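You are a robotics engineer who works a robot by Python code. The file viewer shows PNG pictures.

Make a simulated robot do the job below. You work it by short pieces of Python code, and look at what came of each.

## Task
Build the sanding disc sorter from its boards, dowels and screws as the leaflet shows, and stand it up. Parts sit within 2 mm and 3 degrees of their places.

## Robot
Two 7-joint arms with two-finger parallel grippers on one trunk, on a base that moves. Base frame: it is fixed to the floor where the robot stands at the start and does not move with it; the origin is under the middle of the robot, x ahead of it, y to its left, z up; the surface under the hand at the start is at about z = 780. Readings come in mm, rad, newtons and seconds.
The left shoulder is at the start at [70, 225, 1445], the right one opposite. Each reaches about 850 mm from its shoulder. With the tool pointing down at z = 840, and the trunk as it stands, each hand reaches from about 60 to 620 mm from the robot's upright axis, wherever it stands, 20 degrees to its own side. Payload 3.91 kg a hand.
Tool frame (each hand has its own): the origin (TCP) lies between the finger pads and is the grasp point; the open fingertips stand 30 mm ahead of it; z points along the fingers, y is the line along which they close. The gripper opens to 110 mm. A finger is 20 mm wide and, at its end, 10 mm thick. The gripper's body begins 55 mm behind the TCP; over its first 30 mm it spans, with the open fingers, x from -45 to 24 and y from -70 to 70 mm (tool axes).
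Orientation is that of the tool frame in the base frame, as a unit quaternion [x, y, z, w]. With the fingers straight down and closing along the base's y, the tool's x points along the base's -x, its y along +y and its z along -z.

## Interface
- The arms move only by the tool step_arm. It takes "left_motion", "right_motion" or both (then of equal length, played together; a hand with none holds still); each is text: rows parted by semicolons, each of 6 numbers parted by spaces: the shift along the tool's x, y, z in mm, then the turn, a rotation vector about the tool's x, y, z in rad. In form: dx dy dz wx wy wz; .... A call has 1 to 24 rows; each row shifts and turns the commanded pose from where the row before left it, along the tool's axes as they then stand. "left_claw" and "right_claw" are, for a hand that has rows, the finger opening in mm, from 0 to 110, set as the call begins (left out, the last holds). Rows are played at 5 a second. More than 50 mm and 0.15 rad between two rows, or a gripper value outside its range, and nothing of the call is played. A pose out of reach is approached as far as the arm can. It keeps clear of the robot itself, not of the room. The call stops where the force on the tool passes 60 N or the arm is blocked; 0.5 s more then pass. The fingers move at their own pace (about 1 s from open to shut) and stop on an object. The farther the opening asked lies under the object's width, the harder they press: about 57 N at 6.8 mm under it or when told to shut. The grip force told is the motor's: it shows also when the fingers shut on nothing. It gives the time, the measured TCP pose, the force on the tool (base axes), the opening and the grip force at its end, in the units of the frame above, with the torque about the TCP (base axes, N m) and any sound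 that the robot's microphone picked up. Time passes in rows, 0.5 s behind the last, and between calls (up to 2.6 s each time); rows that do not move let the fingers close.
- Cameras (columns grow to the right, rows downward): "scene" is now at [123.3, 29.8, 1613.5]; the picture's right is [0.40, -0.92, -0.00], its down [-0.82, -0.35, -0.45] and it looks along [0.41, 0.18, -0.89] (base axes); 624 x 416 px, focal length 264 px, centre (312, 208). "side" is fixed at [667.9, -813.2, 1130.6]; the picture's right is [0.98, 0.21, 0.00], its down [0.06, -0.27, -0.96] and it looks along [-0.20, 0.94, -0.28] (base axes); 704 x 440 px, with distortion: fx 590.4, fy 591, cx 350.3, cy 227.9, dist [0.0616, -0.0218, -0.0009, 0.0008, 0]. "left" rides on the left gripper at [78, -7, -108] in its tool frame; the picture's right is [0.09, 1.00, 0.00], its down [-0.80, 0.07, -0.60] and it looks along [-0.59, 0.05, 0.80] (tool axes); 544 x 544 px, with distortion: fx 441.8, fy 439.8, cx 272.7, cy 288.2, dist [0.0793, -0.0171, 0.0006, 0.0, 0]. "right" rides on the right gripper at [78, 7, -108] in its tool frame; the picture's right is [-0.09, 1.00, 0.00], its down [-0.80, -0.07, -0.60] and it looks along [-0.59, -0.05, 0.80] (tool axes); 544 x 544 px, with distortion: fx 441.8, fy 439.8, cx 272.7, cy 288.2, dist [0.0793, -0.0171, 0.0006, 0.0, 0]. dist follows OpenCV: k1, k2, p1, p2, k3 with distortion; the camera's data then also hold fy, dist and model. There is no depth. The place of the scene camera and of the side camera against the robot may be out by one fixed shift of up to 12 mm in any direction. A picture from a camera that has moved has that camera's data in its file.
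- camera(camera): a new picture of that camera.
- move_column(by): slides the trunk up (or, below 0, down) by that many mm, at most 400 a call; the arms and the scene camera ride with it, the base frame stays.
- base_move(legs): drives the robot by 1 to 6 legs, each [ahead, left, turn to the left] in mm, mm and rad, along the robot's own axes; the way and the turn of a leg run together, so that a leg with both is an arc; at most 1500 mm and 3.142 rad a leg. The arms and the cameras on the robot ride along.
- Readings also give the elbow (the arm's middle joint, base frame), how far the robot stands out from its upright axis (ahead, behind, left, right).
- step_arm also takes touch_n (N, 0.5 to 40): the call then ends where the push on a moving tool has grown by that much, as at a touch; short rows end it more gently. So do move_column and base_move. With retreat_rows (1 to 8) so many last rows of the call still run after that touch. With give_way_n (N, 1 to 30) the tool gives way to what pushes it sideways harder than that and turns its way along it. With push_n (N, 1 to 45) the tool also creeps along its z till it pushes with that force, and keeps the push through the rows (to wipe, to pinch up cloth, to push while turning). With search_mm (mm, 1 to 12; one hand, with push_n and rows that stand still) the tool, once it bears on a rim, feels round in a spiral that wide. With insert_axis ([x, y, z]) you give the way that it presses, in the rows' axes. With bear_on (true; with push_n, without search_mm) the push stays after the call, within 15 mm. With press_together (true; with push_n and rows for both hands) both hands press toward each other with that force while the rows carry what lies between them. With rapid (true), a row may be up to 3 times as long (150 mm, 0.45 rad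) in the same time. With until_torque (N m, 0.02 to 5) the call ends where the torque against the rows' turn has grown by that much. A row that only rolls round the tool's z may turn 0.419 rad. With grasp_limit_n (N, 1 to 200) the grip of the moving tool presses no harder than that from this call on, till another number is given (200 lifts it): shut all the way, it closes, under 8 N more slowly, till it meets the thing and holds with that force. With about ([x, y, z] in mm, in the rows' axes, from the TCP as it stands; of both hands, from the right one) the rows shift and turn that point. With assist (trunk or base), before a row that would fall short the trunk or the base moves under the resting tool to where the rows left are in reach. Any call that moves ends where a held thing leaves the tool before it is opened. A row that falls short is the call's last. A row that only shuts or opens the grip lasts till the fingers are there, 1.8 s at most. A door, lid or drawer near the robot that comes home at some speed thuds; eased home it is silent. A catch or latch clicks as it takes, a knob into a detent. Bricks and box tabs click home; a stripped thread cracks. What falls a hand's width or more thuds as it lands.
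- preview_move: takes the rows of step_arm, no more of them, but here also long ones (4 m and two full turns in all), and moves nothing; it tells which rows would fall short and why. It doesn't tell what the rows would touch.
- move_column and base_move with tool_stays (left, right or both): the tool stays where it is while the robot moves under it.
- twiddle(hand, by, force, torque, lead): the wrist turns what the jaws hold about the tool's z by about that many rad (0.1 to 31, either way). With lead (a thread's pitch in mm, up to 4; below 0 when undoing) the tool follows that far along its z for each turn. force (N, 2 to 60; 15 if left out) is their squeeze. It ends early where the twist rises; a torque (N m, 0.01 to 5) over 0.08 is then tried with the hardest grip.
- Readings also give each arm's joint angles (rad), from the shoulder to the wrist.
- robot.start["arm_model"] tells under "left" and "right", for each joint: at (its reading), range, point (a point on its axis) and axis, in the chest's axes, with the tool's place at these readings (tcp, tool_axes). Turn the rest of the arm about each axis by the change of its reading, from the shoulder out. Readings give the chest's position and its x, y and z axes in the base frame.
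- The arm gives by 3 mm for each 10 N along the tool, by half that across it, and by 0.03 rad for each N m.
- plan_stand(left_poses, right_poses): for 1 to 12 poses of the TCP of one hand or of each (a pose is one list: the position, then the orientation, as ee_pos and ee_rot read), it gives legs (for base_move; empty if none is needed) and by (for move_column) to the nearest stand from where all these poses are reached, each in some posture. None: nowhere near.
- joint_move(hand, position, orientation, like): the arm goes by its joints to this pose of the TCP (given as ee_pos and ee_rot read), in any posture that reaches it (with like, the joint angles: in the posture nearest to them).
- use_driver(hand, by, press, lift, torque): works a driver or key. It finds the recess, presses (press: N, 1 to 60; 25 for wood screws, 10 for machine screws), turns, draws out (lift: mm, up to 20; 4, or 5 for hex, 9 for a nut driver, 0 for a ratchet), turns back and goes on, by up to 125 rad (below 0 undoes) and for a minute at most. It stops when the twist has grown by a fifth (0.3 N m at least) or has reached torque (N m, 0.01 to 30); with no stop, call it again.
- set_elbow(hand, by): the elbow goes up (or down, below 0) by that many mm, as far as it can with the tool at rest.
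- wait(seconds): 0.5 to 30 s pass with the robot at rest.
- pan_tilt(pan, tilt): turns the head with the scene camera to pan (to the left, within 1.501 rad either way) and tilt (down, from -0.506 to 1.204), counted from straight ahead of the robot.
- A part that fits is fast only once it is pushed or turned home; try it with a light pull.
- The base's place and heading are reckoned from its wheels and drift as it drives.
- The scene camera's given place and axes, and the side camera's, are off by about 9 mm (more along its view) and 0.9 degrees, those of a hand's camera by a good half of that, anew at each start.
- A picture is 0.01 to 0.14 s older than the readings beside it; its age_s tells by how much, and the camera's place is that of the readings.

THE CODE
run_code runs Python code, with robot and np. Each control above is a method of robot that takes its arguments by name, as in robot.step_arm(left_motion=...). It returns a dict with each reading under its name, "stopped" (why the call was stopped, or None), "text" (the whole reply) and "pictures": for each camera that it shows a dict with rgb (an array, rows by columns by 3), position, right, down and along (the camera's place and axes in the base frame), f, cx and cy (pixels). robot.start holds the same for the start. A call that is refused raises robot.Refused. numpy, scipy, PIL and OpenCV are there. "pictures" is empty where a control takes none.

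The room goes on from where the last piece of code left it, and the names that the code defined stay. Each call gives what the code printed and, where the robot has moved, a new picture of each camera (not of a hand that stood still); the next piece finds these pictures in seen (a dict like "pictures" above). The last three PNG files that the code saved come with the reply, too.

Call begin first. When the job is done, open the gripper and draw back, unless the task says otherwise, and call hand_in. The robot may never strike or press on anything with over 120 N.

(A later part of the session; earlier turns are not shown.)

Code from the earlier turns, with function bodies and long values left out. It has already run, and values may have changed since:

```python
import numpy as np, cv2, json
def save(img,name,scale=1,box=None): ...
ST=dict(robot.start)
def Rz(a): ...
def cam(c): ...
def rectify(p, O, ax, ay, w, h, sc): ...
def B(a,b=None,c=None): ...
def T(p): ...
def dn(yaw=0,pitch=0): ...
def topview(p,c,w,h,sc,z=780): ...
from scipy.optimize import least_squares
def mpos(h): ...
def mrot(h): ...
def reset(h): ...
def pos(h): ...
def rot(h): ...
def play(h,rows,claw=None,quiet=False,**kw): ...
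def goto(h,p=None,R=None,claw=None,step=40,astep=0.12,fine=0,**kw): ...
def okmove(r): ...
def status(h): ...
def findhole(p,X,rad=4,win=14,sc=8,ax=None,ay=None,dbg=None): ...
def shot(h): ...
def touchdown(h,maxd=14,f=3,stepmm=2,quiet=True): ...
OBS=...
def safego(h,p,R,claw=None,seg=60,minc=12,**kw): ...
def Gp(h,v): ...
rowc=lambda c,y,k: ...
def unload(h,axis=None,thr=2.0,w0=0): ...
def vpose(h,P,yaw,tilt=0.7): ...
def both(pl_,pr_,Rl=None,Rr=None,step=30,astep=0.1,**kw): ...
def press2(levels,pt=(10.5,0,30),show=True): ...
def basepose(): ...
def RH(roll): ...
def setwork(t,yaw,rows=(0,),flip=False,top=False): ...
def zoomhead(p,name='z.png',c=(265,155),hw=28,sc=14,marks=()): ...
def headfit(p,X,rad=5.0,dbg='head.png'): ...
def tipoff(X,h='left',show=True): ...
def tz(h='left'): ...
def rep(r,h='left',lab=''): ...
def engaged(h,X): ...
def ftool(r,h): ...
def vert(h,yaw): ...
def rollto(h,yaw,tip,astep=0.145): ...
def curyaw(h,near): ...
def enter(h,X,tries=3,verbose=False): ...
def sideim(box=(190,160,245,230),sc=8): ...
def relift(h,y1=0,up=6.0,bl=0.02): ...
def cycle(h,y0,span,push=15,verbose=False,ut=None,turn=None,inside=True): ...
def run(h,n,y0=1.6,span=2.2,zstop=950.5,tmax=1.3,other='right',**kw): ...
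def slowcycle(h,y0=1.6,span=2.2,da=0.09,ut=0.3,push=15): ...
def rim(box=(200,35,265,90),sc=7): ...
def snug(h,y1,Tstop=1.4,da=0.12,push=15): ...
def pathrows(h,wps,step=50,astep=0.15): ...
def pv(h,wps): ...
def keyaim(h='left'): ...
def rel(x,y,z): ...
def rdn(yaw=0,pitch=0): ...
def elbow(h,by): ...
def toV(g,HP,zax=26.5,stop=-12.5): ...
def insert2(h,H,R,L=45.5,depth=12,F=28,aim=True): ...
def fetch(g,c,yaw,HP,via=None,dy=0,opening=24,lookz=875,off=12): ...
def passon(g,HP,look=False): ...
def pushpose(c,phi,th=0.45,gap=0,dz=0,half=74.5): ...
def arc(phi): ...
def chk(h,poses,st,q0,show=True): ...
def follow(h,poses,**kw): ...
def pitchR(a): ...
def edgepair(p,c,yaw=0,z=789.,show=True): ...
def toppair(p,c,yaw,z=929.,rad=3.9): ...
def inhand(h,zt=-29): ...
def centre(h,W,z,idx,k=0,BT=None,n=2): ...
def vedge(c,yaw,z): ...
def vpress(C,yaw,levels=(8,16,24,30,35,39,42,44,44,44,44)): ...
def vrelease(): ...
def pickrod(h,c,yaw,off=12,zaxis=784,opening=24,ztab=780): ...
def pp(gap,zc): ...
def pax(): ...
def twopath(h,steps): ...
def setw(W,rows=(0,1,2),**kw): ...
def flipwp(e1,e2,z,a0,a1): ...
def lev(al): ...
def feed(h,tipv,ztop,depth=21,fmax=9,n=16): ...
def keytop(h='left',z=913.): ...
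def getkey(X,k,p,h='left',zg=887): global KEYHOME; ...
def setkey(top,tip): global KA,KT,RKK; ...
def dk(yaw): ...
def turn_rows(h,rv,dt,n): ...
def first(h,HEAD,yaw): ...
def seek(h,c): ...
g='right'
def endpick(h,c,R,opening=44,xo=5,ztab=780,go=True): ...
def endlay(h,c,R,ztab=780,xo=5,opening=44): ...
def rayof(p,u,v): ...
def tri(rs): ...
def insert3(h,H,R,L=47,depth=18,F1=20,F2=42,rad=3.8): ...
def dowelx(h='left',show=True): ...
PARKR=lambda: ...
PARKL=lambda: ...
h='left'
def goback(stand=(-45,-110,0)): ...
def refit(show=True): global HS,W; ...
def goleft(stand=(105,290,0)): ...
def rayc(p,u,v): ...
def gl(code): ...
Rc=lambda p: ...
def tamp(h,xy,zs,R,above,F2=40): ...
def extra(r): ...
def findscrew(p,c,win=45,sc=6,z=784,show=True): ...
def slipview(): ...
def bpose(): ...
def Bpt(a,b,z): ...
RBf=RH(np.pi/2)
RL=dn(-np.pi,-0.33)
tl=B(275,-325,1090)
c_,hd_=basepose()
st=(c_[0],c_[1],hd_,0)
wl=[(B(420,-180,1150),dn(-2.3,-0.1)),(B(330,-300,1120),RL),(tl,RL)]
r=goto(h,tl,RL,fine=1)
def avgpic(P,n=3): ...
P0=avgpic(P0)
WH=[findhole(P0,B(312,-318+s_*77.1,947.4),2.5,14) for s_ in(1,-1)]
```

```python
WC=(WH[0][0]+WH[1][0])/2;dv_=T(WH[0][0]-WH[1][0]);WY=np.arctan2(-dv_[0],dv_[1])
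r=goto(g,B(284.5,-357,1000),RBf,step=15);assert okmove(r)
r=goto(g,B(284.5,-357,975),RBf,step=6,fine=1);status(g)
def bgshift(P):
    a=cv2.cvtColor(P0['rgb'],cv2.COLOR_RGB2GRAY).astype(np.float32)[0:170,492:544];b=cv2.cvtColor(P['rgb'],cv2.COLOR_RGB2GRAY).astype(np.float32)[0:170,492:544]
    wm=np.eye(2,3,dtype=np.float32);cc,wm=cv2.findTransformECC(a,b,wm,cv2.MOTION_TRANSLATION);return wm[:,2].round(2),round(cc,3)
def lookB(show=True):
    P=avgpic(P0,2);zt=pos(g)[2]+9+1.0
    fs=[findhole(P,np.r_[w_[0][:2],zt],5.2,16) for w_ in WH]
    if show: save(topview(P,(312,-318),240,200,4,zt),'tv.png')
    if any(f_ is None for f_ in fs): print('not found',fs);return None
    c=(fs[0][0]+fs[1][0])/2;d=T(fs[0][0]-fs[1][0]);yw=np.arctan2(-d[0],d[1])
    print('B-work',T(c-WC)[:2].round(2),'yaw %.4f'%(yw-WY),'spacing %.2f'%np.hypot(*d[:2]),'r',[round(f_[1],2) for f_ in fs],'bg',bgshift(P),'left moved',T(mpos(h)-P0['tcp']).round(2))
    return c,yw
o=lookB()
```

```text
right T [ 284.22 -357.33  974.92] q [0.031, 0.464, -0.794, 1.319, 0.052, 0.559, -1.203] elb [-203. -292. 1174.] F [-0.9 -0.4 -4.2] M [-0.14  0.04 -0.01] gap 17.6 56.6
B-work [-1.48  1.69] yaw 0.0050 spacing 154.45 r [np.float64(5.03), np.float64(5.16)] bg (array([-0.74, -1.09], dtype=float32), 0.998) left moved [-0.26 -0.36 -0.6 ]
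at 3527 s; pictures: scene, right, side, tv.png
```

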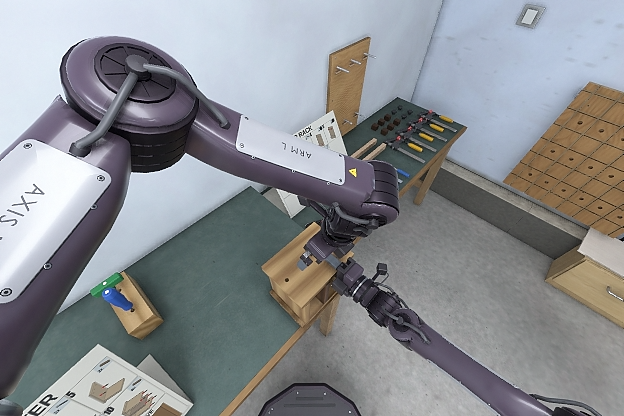

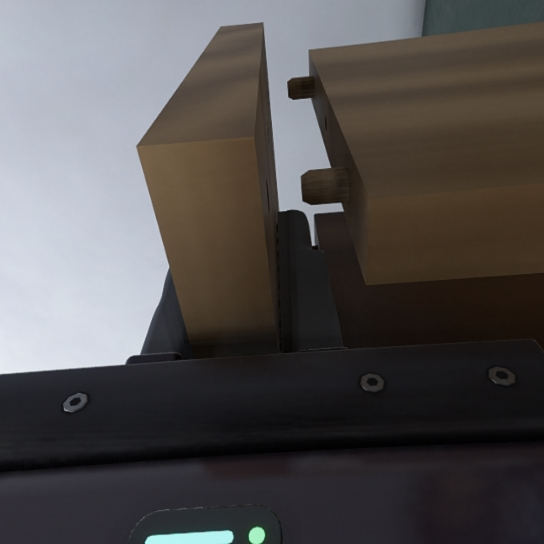

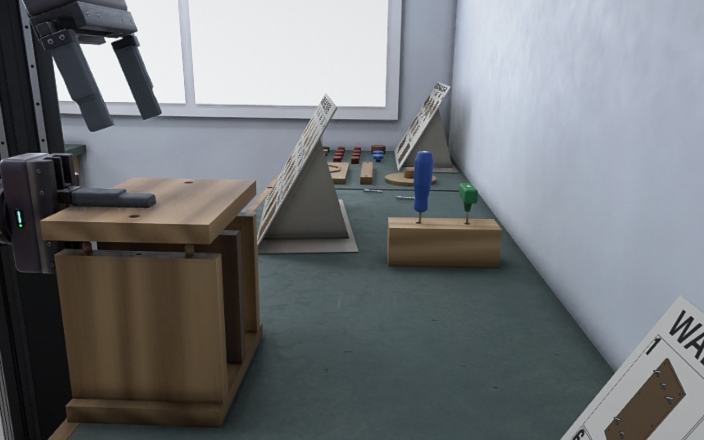

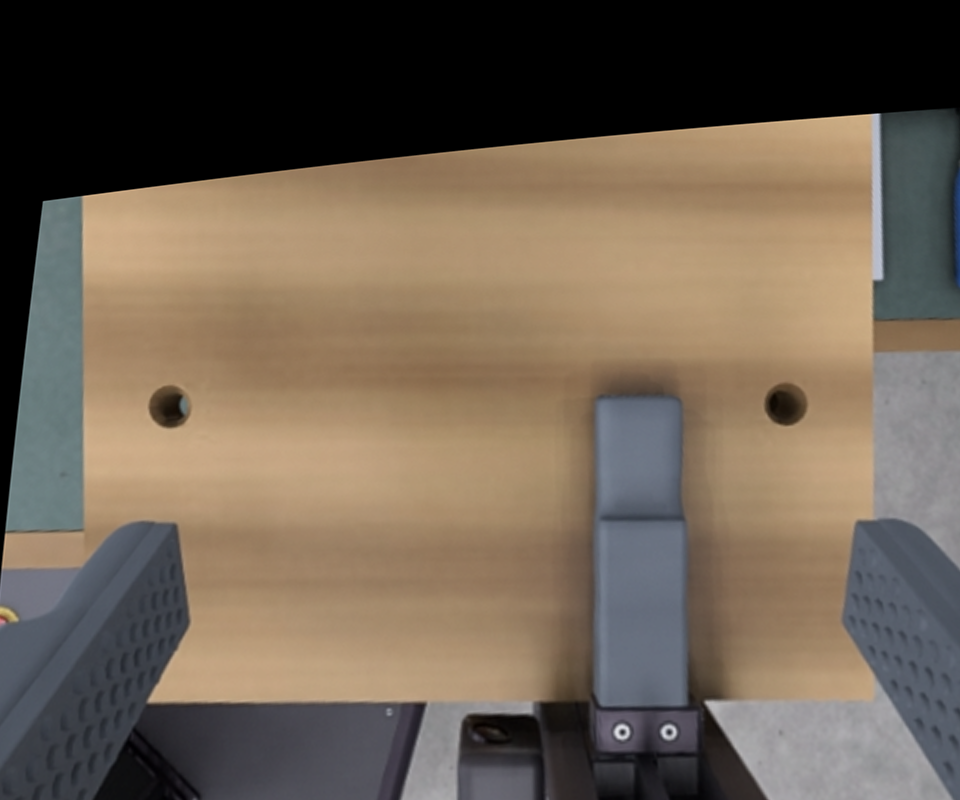

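```python
def lookB(show=True,zt=None):
    P=avgpic(P0,2);zt=pos(g)[2]+9+1.0 if zt is None else zt
    sh,cc=bgshift(P)
    P['rgb']=cv2.warpAffine(P['rgb'],np.float32([[1,0,-1.4*sh[0]],[0,1,-1.4*sh[1]]]),(544,544),flags=cv2.INTER_CUBIC)
    fs=[findhole(P,np.r_[w_[0][:2],zt],5.2,16) for w_ in WH]
    if show: save(topview(P,(312,-318),240,200,4,zt),'tv.png')
    if any(f_ is None for f_ in fs): print('not found',fs);return None
    c=(fs[0][0]+fs[1][0])/2;d=T(fs[0][0]-fs[1][0]);yw=np.arctan2(-d[0],d[1])
    print('B-work',T(c-WC)[:2].round(2),'yaw %.4f'%(yw-WY),'spacing %.2f'%np.hypot(*d[:2]),'bg',sh,cc)
    return c,yw
def corrB(o,dz=0):
    c,yw=o;Rd=Rz(WY-yw);d=WC-c;d[2]=dz;v=pos(g)-c
    return goto(g,c+d+Rd@v,Rd@rot(g),step=4)
o=lookB(False);r=corrB(o,-4);o=lookB(False)
if np.linalg.norm((o[0]-WC)[:2])>0.3 or abs(o[1]-WY)>0.003: r=corrB(o);o=lookB(False)
status(g);print(T(rot(g)[:,1]).round(4),T(mrot(g)[:,1]).round(4))
save(cam('side'),'z.png',4,(30,170,280,275))
```

```text
not found [None, (array([ 370.82, -339.  ,  984.92]), np.float64(5.162189145971072), np.float64(0.12894456047496575))]
Traceback (most recent call last):
  File "code297", line 14, in <module>
    o=lookB(False);r=corrB(o,-4);o=lookB(False)
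                     ~~~~~^^^^^^
  File "code297", line 12, in corrB
    c,yw=o;Rd=Rz(WY-yw);d=WC-c;d[2]=dz;v=pos(g)-c
    ^^^^
TypeError: cannot unpack non-iterable NoneType object
at 3527 s; pictures: none, as the robot has not moved
```

```python
from scipy.ndimage import map_coordinates,binary_fill_holes
def findsink(P,X,rad=5.2,win=14,sc=8):
    ax,ay=B(0,-1,0),B(-1,0,0);im=rectify(P,X,ax,ay,2*win,2*win,sc);gq=cv2.GaussianBlur(im[...,0].astype(float),(0,0),1.5)
    bgv=np.median(gq);m=binary_fill_holes(gq<0.8*bgv).astype(np.uint8)
    n,lab,st_,ce=cv2.connectedComponentsWithStats(m)
    ks=[k for k in range(1,n) if 50<st_[k,4]/sc**2<130]
    if not ks: return None
    c=ce[min(ks,key=lambda k:np.hypot(*(ce[k]-win*sc)))]
    an=np.linspace(0,2*np.pi,48,endpoint=False);rs=np.arange(rad-1.3,rad+2.5,0.05)*sc
    for it in range(3):
        pr=map_coordinates(gq,[c[1]+np.outer(np.sin(an),rs),c[0]+np.outer(np.cos(an),rs)],order=1)
        hi=pr[:,-10:].mean(1);lo=pr[:,:8].mean(1);mid_=(hi+lo)/2
        re=np.array([rs[np.nonzero(pr[i]<mid_[i])[0].max()] if (pr[i]<mid_[i]).any() else rad*sc for i in range(len(an))])
        pts=c+np.c_[np.cos(an),np.sin(an)]*re[:,None]
        s_=least_squares(lambda x:np.hypot(*(pts-x[:2]).T)-x[2],np.r_[c,rad*sc],loss='soft_l1',f_scale=1.0);c=s_.x[:2]
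    return np.array(X)+ax*((c[0]+.5)/sc-win)+ay*((c[1]+.5)/sc-win),s_.x[2]/sc,np.sqrt(np.mean(s_.fun**2))/sc
def lookB(show=True,zt=None):
    P=avgpic(P0,2);zt=pos(g)[2]+9+1.0 if zt is None else zt
    sh,cc=bgshift(P)
    P['rgb']=cv2.warpAffine(P['rgb'],np.float32([[1,0,-1.4*sh[0]],[0,1,-1.4*sh[1]]]),(544,544),flags=cv2.INTER_CUBIC)
    fs=[findsink(P,np.r_[w_[0][:2],zt]) for w_ in WH]
    if show: save(topview(P,(312,-318),240,200,4,zt),'tv.png')
    if any(f_ is None for f_ in fs): print('not found',fs);return None
    c=(fs[0][0]+fs[1][0])/2;d=T(fs[0][0]-fs[1][0]);yw=np.arctan2(-d[0],d[1])
    print('B-work',T(c-WC)[:2].round(2),'yaw %.4f'%(yw-WY),'spacing %.2f'%np.hypot(*d[:2]),'r/res',np.round([f_[1:] for f_ in fs],2).ravel(),'bg',sh,cc)
    return c,yw
o=lookB(False);r=corrB(o,-4);o=lookB(False)
if np.linalg.norm((o[0]-WC)[:2])>0.3 or abs(o[1]-WY)>0.003: r=corrB(o);o=lookB(False)
status(g);print(T(rot(g)[:,1]).round(4),T(mrot(g)[:,1]).round(4))
save(cam('side'),'z.png',4,(30,170,280,275))
```

```text
B-work [-2.06  1.05] yaw 0.0052 spacing 154.41 r/res [5.15 0.16 5.18 0.07] bg [-0.73 -1.08] 0.998
B-work [0.06 0.09] yaw 0.0032 spacing 154.87 r/res [5.04 0.18 5.18 0.08] bg [-0.72 -0.98] 0.998
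B-work [ 0.19 -0.2 ] yaw -0.0002 spacing 154.18 r/res [4.98 0.2  5.17 0.09] bg [-0.79 -0.9 ] 0.998
right T [ 285.64 -358.45  971.71] q [0.037, 0.45, -0.794, 1.302, 0.058, 0.56, -1.208] elb [-199. -292. 1171.] F [-0.3  0.4 -4.1] M [-0.16  0.1  -0.03] gap 17.6 57.1
[-0. -0. -1.] [-0. -0. -1.]
at 3528 s; pictures: scene, right, side, z.png
```

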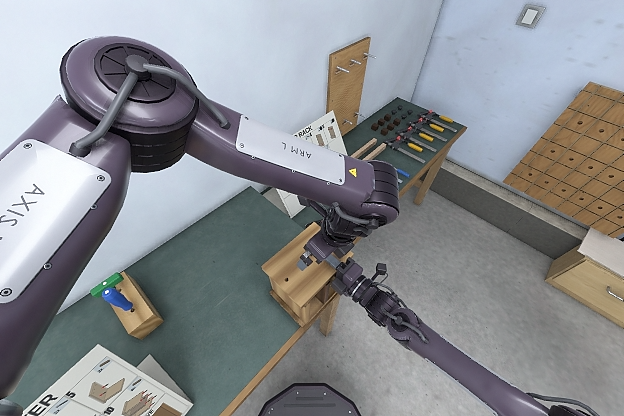

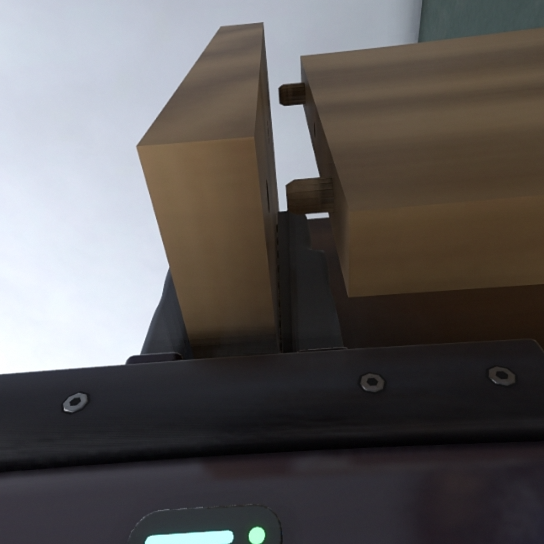

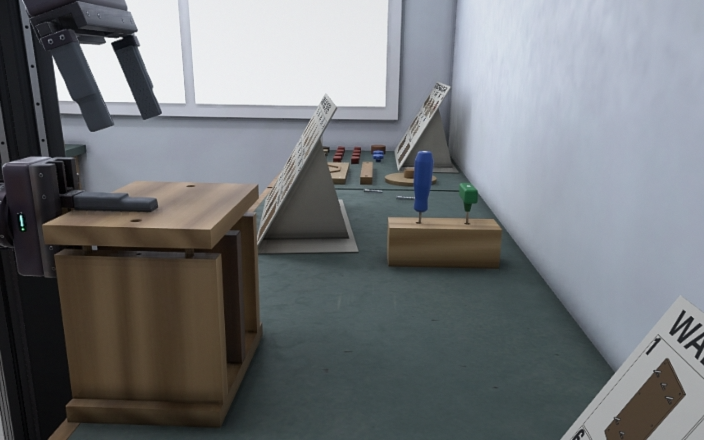

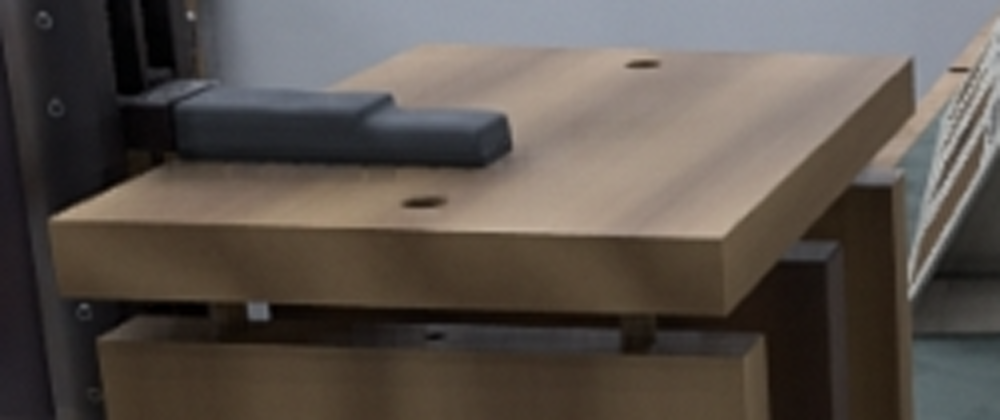

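```python
def stepdown(dz,n,fmax=10):
    for i in range(n):
        r=play(g,[np.r_[rot(g).T@[0,0,-dz],0,0,0]])
        F=T(r['right_contact_force']);print('z %.1f'%mpos(g)[2],'F',F.round(1),'M',T(r['right_moment']).round(2))
        if F[2]>fmax or r['stopped']: break
stepdown(1.0,11,8)
o=lookB(False,zt=mpos(g)[2]+10)
```

```text
z 969.0 F [ 1.  -0.2 -3.7] M [-0.16  0.12  0.01]
z 968.3 F [-0.5  1.  -3.7] M [-0.16  0.1  -0.02]
z 967.5 F [-0.   0.6 -3.7] M [-0.14  0.05 -0.03]
z 967.0 F [ 0.5  0.9 -4.3] M [-0.14  0.11 -0.01]
z 965.2 F [-0.2 -0.1 -4.1] M [-0.15  0.16  0.  ]
z 965.3 F [ 0.1  0.2 -4.3] M [-0.14  0.08  0.  ]
z 965.2 F [ 0.3  0.6 -4.1] M [-0.15  0.13 -0.01]
z 964.8 F [-1.2 -0.3 -2.4] M [-0.09  0.08 -0.21]
z 964.8 F [-1.6  0.5  1.6] M [-0.08  0.14  0.2 ]
z 964.7 F [-1.3  0.4  4.2] M [-0.12  0.17  0.15]
z 963.2 F [-2.1  1.2  6.3] M [-0.06  0.15  0.13]
B-work [ 0.08 -0.22] yaw 0.0014 spacing 155.22 r/res [5.03 0.19 5.19 0.07] bg [-0.65 -1.12] 0.998
at 3533 s; pictures: scene, right, side
```

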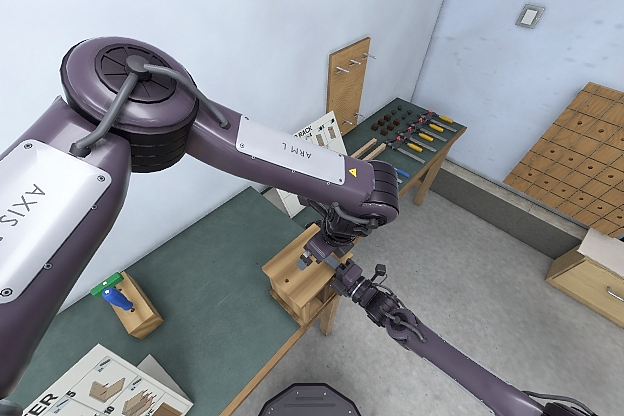

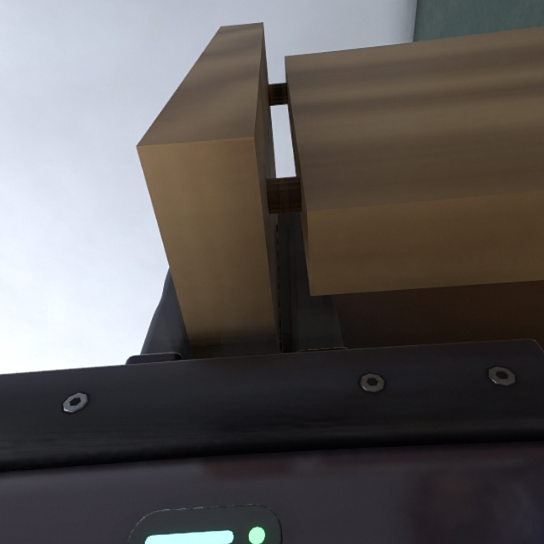

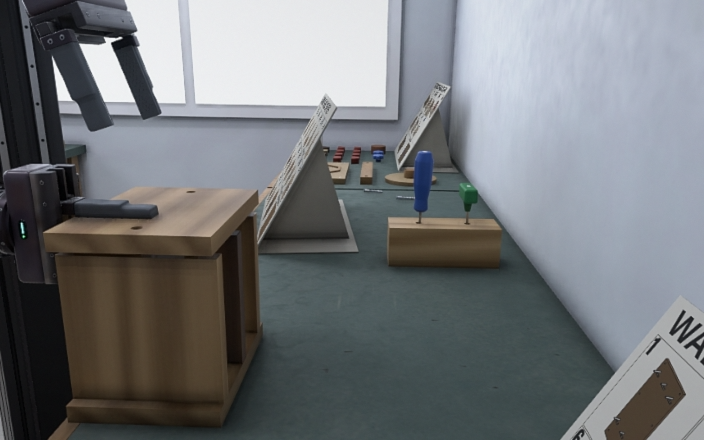

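```python
stepdown(1.0,6,15)
unload(g,axis=[0,0,-1.]);status(g)
r=play(g,[[0]*6]*4,claw=34);reset(g);status(g)
r=goto(g,B(170,-357,pos(g)[2]),None,step=15,touch_n=6);print(extra(r));status(g)
```

```text
z 963.0 F [-3.7 -0.6  9. ] M [-0.    0.22  0.14]
z 962.9 F [-4.2  0.8 10.9] M [-0.    0.24  0.02]
z 962.7 F [-5.3  0.6 13.5] M [0.   0.27 0.02]
z 962.9 F [-4.8  0.7 15.1] M [0.07 0.28 0.04]
right T [ 285.99 -357.94  962.9 ] q [0.047, 0.433, -0.799, 1.255, 0.058, 0.593, -1.206] elb [-195. -292. 1169.] F [-0.3 -0.7  2.3] M [ 0.   -0.05  0.09] gap 17.6 56.5
right T [ 286.19 -357.97  967.6 ] q [0.042, 0.445, -0.798, 1.285, 0.058, 0.571, -1.206] elb [-196. -292. 1172.] F [0.3 0.2 0.1] M [ 0.02 -0.02 -0.03] gap 33.8 0.2
[]
right T [ 169.75 -358.35  961.3 ] q [-0.204, 0.66, -0.723, 1.445, 0.134, 0.705, -1.164] elb [-282. -290. 1204.] F [0.3 0.9 0.1] M [ 0.02 -0.01 -0.02] gap 33.8 0.0
at 3545 s; pictures: scene, right, side
```

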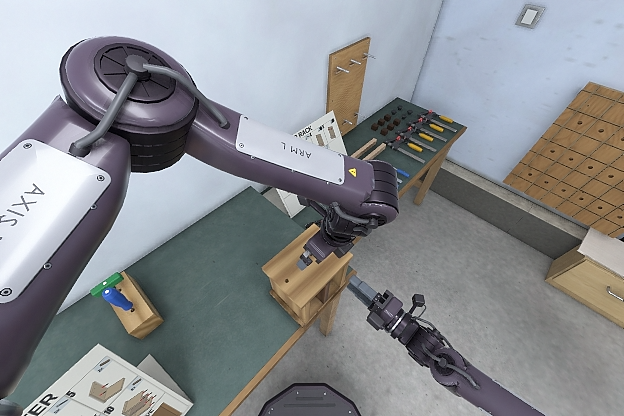

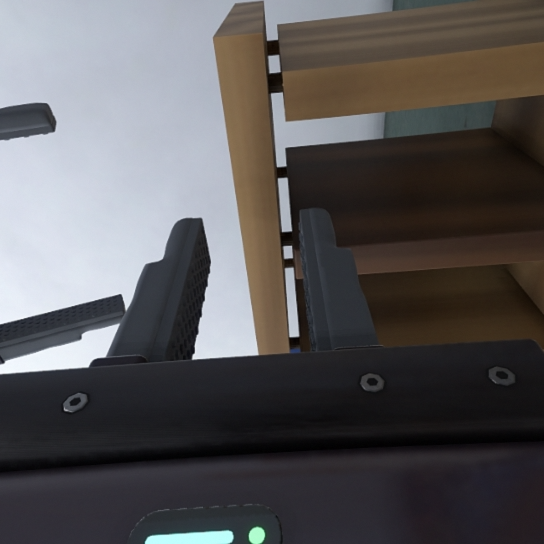

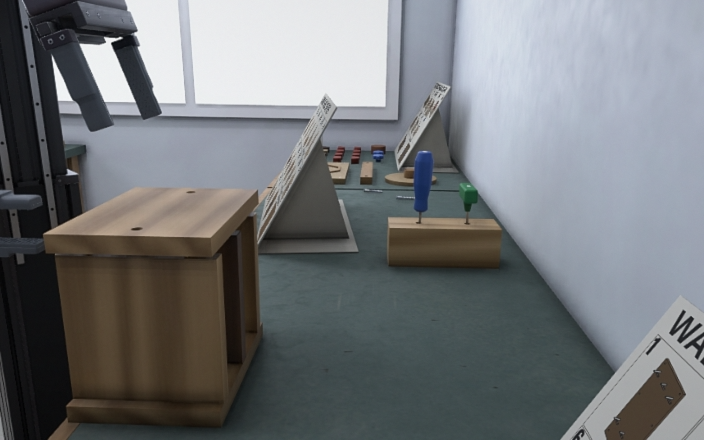

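```python
setwork(np.r_[rowc((312,-319.1),0,1),780],0,rows=(0,1,2),top=True)
print(OBS['work'].min(0),OBS['work'].max(0))
YV=-0.79;uV=np.array([-np.sin(YV),np.cos(YV)])
def vtargets(C,z,sp=24):
    return {hh:vpose(hh,B(*(np.array(C)+uV*sp*sg),z),YV) for hh,sg in(('left',1),('right',-1))}
VT=vtargets((312,-319),972+70)
assert safego(h,B(380,-250,1130),dn(-2.6,0.3),claw=0)
assert safego(h,VT['left'][0]+B(25,25,20),VT['left'][1]);status(h)
assert safego(g,B(155,-330,1010),RH(0),claw=0)
r=elbow(g,200)
assert safego(g,B(190,-380,1090),dn(0.2,0.9))
assert safego(g,VT['right'][0]+B(-25,-25,20),VT['right'][1]);status(g)
c_,hd_=basepose();st=(c_[0],c_[1],hd_,0)
for hh in('left','right'):
    o=chk(hh,[vtargets((312,-319+b),968)[hh] for b in(0,62,-62)],st,ST[hh+'_joint angles'])
```

```text
[ 237.5 -417.7  780. ] [ 386.5 -220.5  965. ]
left T [ 362.35 -269.09 1091.68] q [1.428, 0.845, -1.876, 1.74, -0.627, 0.283, 0.927] elb [ 486.  122. 1412.] F [-0.1 -0.3 -0.4] M [-0.02 -0.01  0.01] gap 0.0 42.6
['right hand out of reach, approached as far as the arm can: row 1']
right T [ 156.85 -330.45 1010.  ] q [0.555, 0.866, -2.039, 1.581, 1.141, 0.304, 0.941] elb [-217. -415. 1267.] F [ 0.5  0.3 -1. ] M [ 0.01 -0.03 -0.03] gap 0.0 43.7
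right T [ 261.86 -368.88 1091.91] q [1.541, 0.803, -2.019, 1.758, -0.534, 0.309, 0.99] elb [-123. -494. 1430.] F [-0.1  0.7 -0.5] M [-0.04  0.03 -0.01] gap 0.0 43.8
   [ 337. -294.  998.] [ 1.27  0.64 -1.94  1.51 -0.47  0.25  0.87] 0 0.0 (7, 'finger', 'work')
   [ 337. -232.  998.] [ 1.26  0.82 -1.99  1.69 -0.44  0.21  0.81] 0 0.0 (6, 'finger', 'work')
   [ 337. -356.  998.] [ 1.27  0.44 -1.92  1.28 -0.5   0.32  0.91] 0 0.0 (6, 'finger', 'work')
   [ 287. -344.  998.] [ 1.33  0.59 -2.05  1.5  -0.4   0.27  0.94] 0 0.0 (7, 'finger', 'work')
   [ 287. -282.  998.] [ 1.3   0.56 -2.03  1.63 -0.38  0.12  0.99] 0 0.0 (6, 'finger', 'work')
   [ 287. -406.  998.] [ 1.36  0.59 -2.07  1.34 -0.41  0.44  0.89] 0 0.0 (6, 'finger', 'work')
at 3564 s; pictures: scene, right, left, side
```

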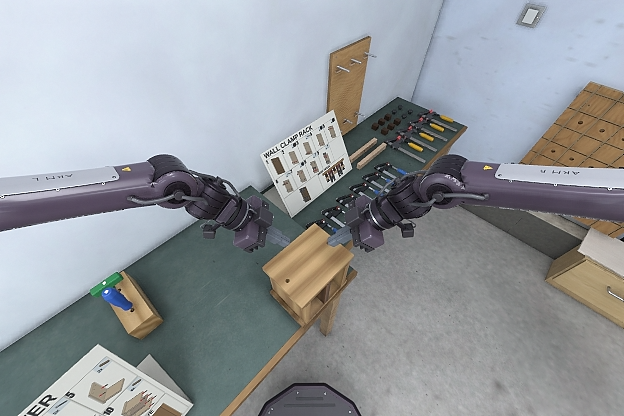

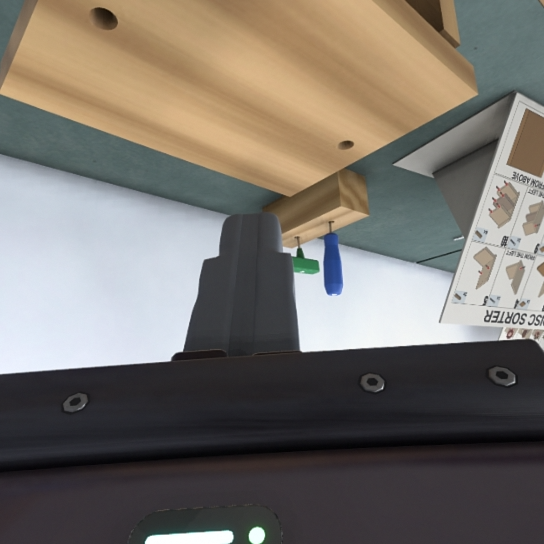

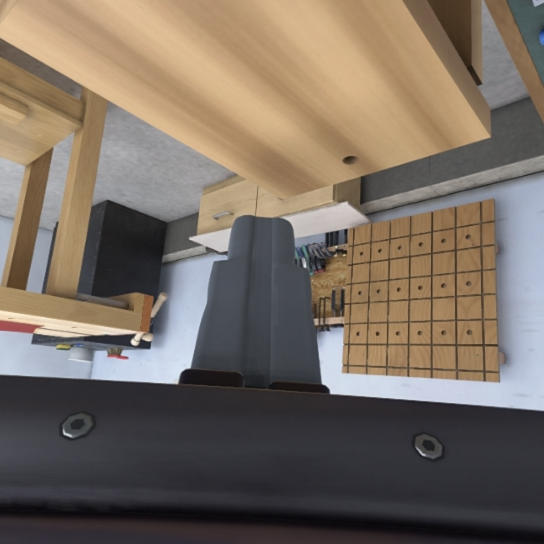

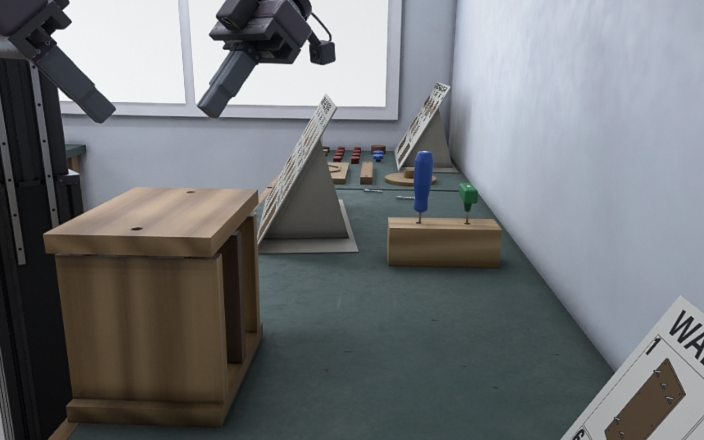

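```python
def vdown(C,z,levels=(8,16,24,30,35,39,42,44,44,44),sp=24):
    for dz in(30,7):
        V=vtargets(C,z+dz,sp);r=both(V['left'][0],V['right'][0],V['left'][1],V['right'][1],step=15);assert okmove(r)
    r=both(V['left'][0],V['right'][0],V['left'][1],V['right'][1])
    for hh in('left','right'):
        r=touchdown(hh,14,3,1.5);print(hh,'touch',T(Gp(hh,(10.5,0,30))))
    press2(levels)
def vup():
    press2((28,14,3),show=False)
    for hh in('left','right'): reset(hh)
    print('after',[T(Gp(hh,(10.5,0,30))).round(1) for hh in('left','right')])
    r=both(pos('left')+[0,0,25],pos('right')+[0,0,25],step=6)
vdown((312,-319),973)
vup()
save(cam('side'),'z.png',4,(30,170,280,300))
```

```text
left touch [ 328.41 -302.05  973.26]
right touch [ 294.66 -335.66  973.24]
8 l z 975.6 F [-0.  0. -1.] r z 973.2 F [-0.  0. -0.]
16 l z 971.5 F [ 0.  0. -0.] r z 972.0 F [-1. -0.  4.]
24 l z 971.1 F [2. 2. 6.] r z 971.8 F [-3. -1. 12.]
30 l z 971.3 F [ 2.  5. 14.] r z 970.9 F [-4. -4. 16.]
35 l z 970.2 F [ 3.  7. 20.] r z 969.6 F [-6. -4. 21.]
39 l z 969.0 F [ 4.  8. 25.] r z 968.4 F [-8. -4. 27.]
42 l z 969.5 F [ 4. 10. 29.] r z 969.9 F [-10.  -5.  31.]
44 l z 969.1 F [ 5. 11. 33.] r z 967.4 F [-10.  -6.  34.]
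44 l z 968.1 F [ 3.  7. 34.] r z 967.2 F [-8. -5. 35.]
44 l z 967.8 F [ 4.  8. 37.] r z 966.9 F [-7. -6. 35.]
after [array([ 327.4, -304.1,  967.9]), array([ 296.5, -333.8,  967.1])]
at 3582 s; pictures: scene, right, left, side, z.png
```

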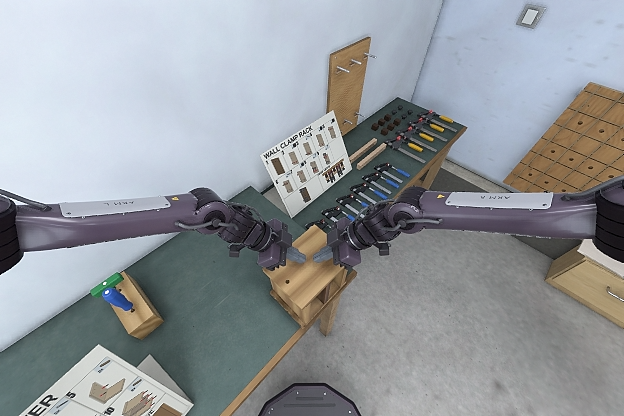

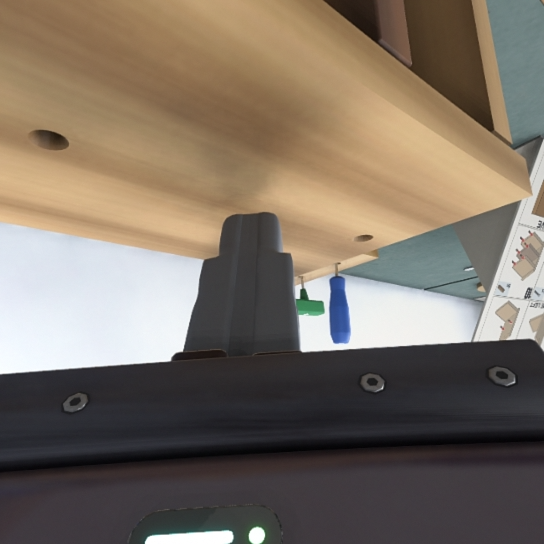

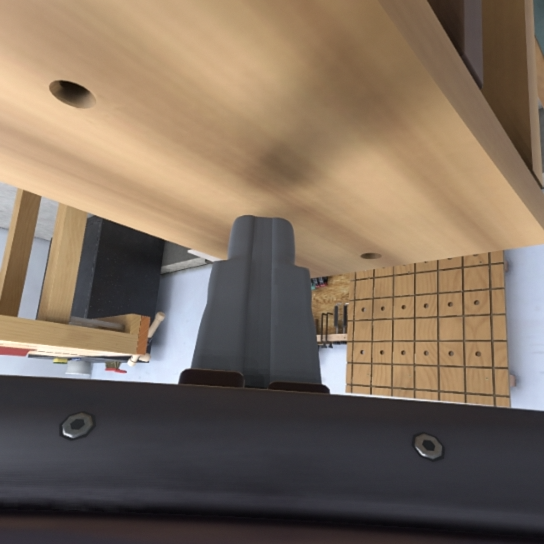

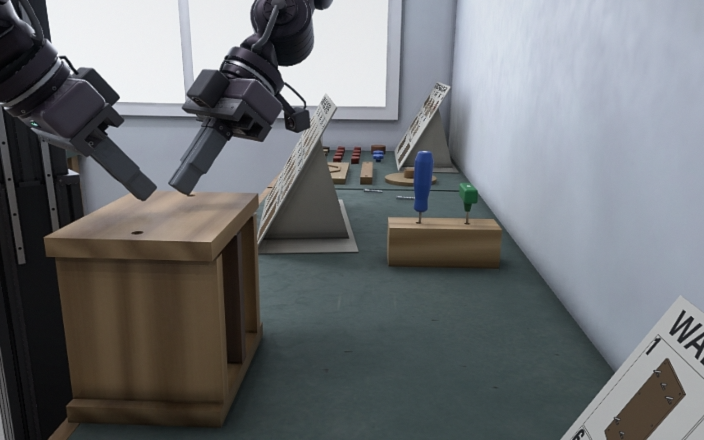

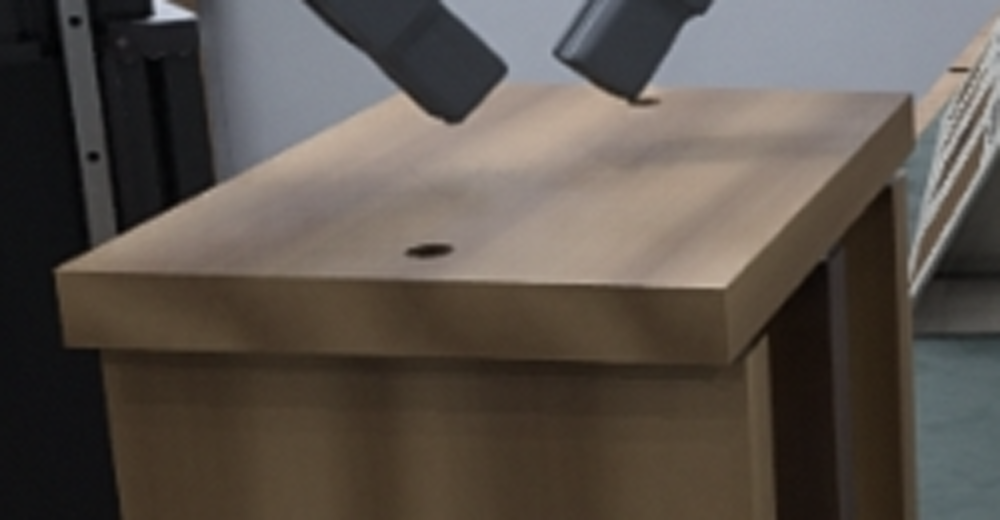

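```python
LV=(12,22,32,40,44,46,46,45,45,45,45)
vdown((312,-319+60),968,LV,sp=22);vup()
vdown((312,-319-60),968,LV,sp=22);vup()
save(cam('side'),'z.png',4,(30,170,280,300))
```

```text
left touch [ 330.97 -244.03  969.  ]
right touch [ 295.53 -274.65  969.41]
12 l z 969.6 F [0. 1. 1.] r z 968.5 F [-0.  0. -1.]
22 l z 969.3 F [1. 0. 5.] r z 968.5 F [-2. -1.  8.]
32 l z 967.9 F [ 3.  4. 14.] r z 968.4 F [-4. -5. 17.]
40 l z 967.7 F [ 6.  6. 21.] r z 968.1 F [-8. -4. 25.]
44 l z 967.9 F [ 6.  9. 28.] r z 967.9 F [-10.  -6.  29.]
46 l z 967.5 F [ 6. 10. 34.] r z 967.5 F [-11.  -8.  34.]
46 l z 965.4 F [ 6. 10. 36.] r z 967.4 F [-9. -6. 36.]
45 l z 965.2 F [ 6.  8. 36.] r z 966.7 F [-9. -5. 40.]
45 l z 965.1 F [ 5.  8. 38.] r z 966.6 F [-9. -5. 39.]
45 l z 965.0 F [ 4.  8. 39.] r z 966.4 F [-7. -5. 40.]
45 l z 964.8 F [ 4.  8. 41.] r z 966.4 F [-6. -5. 40.]
after [array([ 327. , -247.1,  964.9]), array([ 296.9, -273.1,  966.6])]
left touch [ 327.25 -362.9   968.49]
right touch [ 295.84 -394.95  968.23]
12 l z 969.6 F [-1.  0.  0.] r z 969.5 F [0. 0. 0.]
22 l z 967.7 F [2. 0. 2.] r z 968.4 F [-1. -1.  5.]
32 l z 967.4 F [ 3.  3. 10.] r z 968.0 F [-5. -2. 14.]
40 l z 968.0 F [ 3.  6. 18.] r z 967.7 F [-6. -3. 21.]
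44 l z 967.5 F [ 3.  7. 22.] r z 965.6 F [-9. -5. 27.]
46 l z 965.0 F [ 6.  9. 28.] r z 965.1 F [-11.  -6.  34.]
46 l z 964.8 F [ 6. 10. 34.] r z 966.3 F [-9. -6. 34.]
45 l z 964.6 F [ 5. 11. 39.] r z 966.1 F [-7. -7. 34.]
45 l z 965.9 F [ 4.  8. 36.] r z 966.0 F [-9. -5. 39.]
45 l z 965.9 F [ 5.  9. 39.] r z 966.0 F [-9. -5. 38.]
45 l z 965.8 F [ 4.  8. 38.] r z 964.9 F [-9. -5. 40.]
after [array([ 325.3, -364.8,  965.9]), array([ 297.6, -394. ,  965. ])]
at 3618 s; pictures: scene, right, left, side, z.png
```

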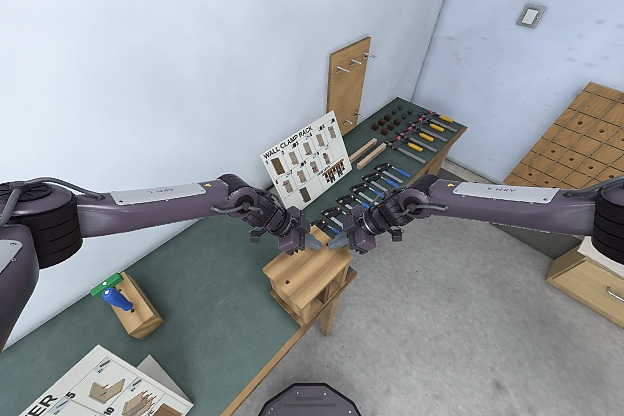

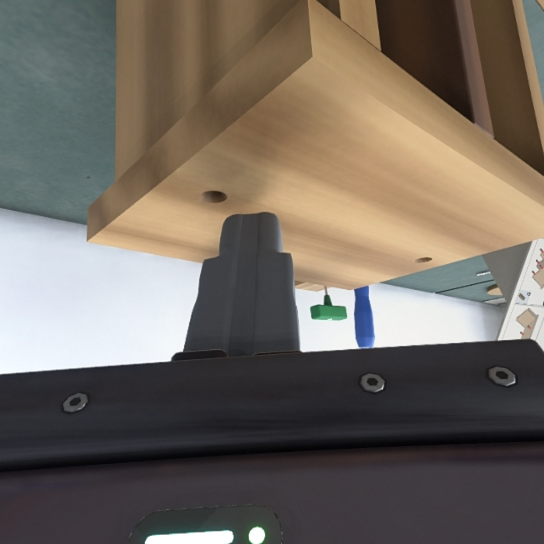

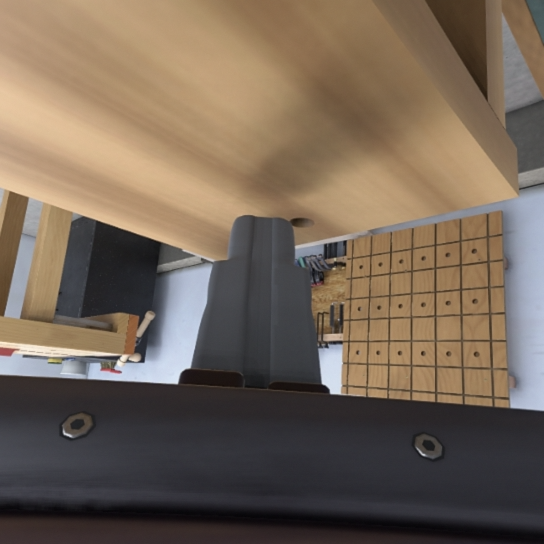

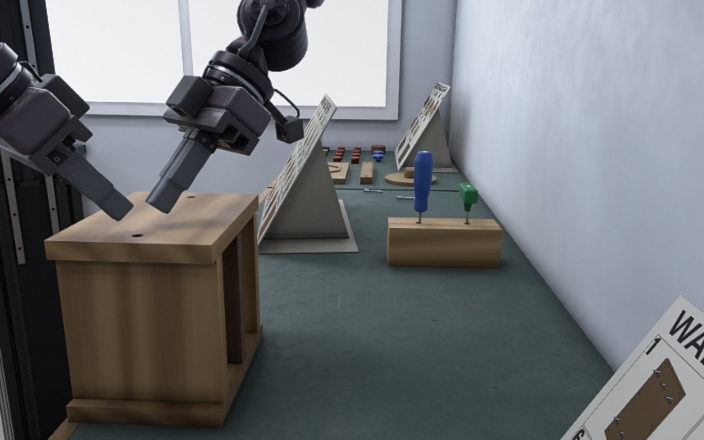

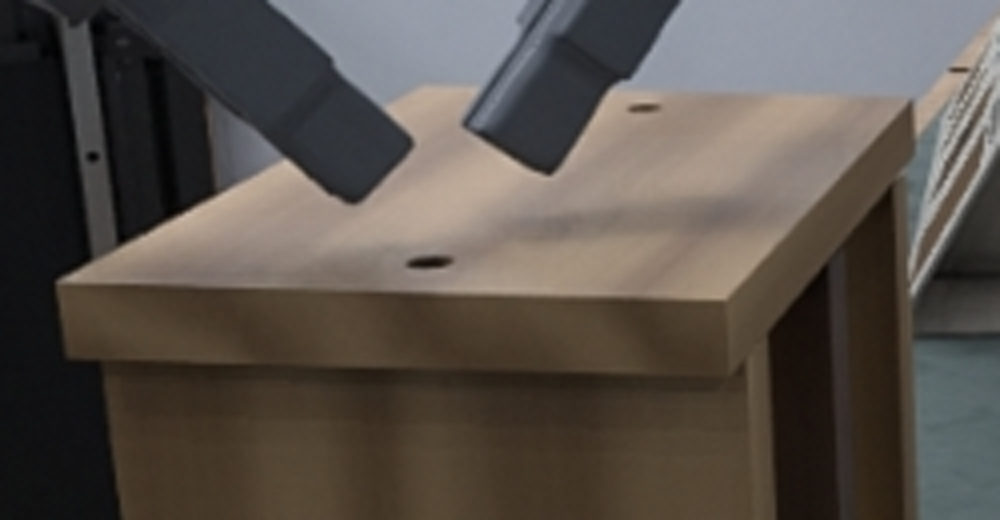

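```python
r=both(pos('left')+B(30,30,60),pos('right')+B(-40,-20,50),step=20)
assert safego(h,B(430,-200,1120),dn(-1.9,0.4),claw=24)
assert safego(g,B(175,-370,1070),dn(0.2,0.9),claw=70)
assert safego(g,B(160,-320,1010),RH(0))
r=elbow(g,-250)
assert safego(g,B(165,-335,954),RH(np.pi/2))
r=goto(g,B(180,-335,954),RH(np.pi/2),fine=1)
p=avgpic(shot(g));print(T(p['position']))
def frontview(p,e1=237.5,c=-319,zc=947.4,w=220,hh=60,sc=5): return rectify(p,B(e1,c,zc),B(0,-1,0),np.array([0,0,-1.]),w,hh,sc)
save(frontview(p),'z.png')
```

```text
['right hand out of reach, approached as far as the arm can: row 1']
right T [ 161.78 -319.72 1010.3 ] q [-0.534, 0.374, -0.152, 1.686, -0.529, 0.536, -0.033] elb [-296. -177. 1194.] F [-0.  -0.1 -0.1] M [-0.01  0.    0.  ] gap 69.2 0.0
[  66.64 -415.38  941.45]
at 3639 s; pictures: scene, right, left, side, z.png
```

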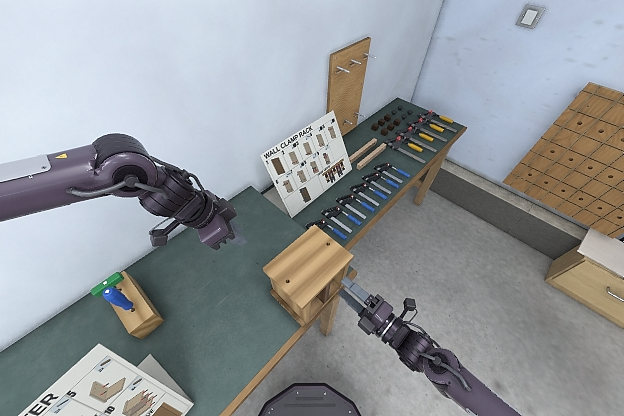

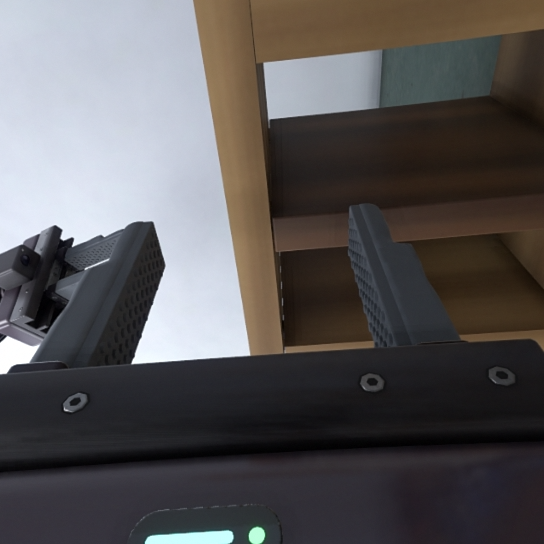

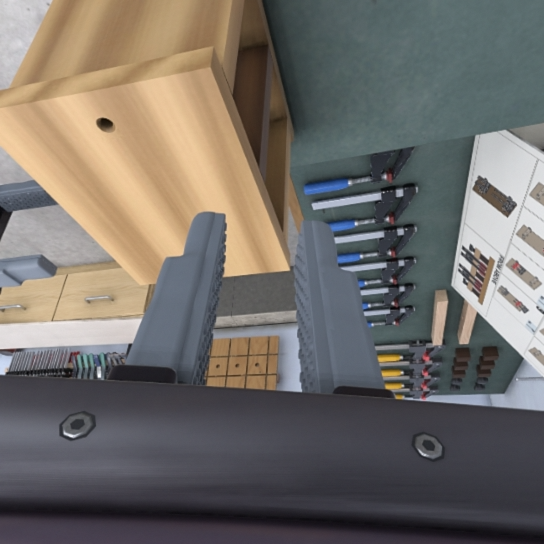

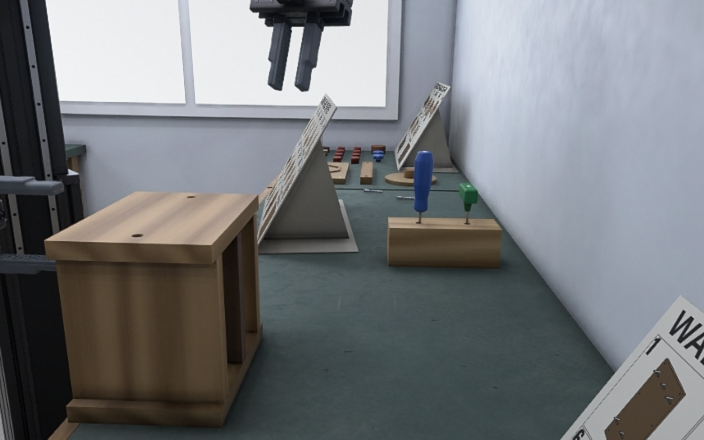

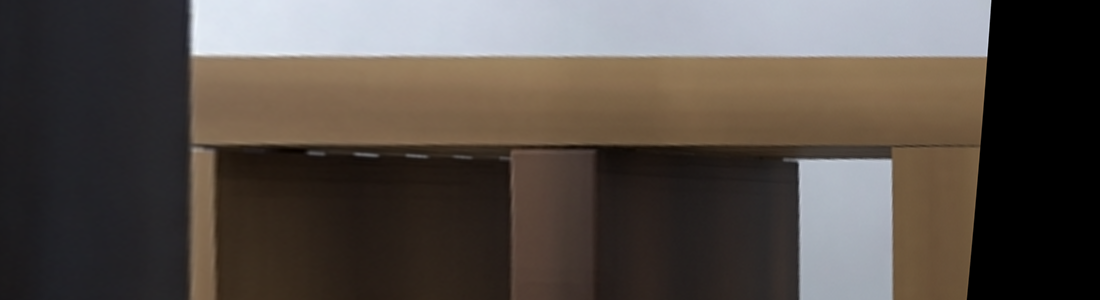

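```python
r=goto(g,B(190,-215,960),RH(np.pi/2),fine=1)
p=avgpic(shot(g));print(T(p['position']))
save(frontview(p,c=-275,w=130,hh=40,sc=8),'z.png')
```

```text
[  77.17 -294.32  946.21]
at 3640 s; pictures: scene, right, side, z.png
```

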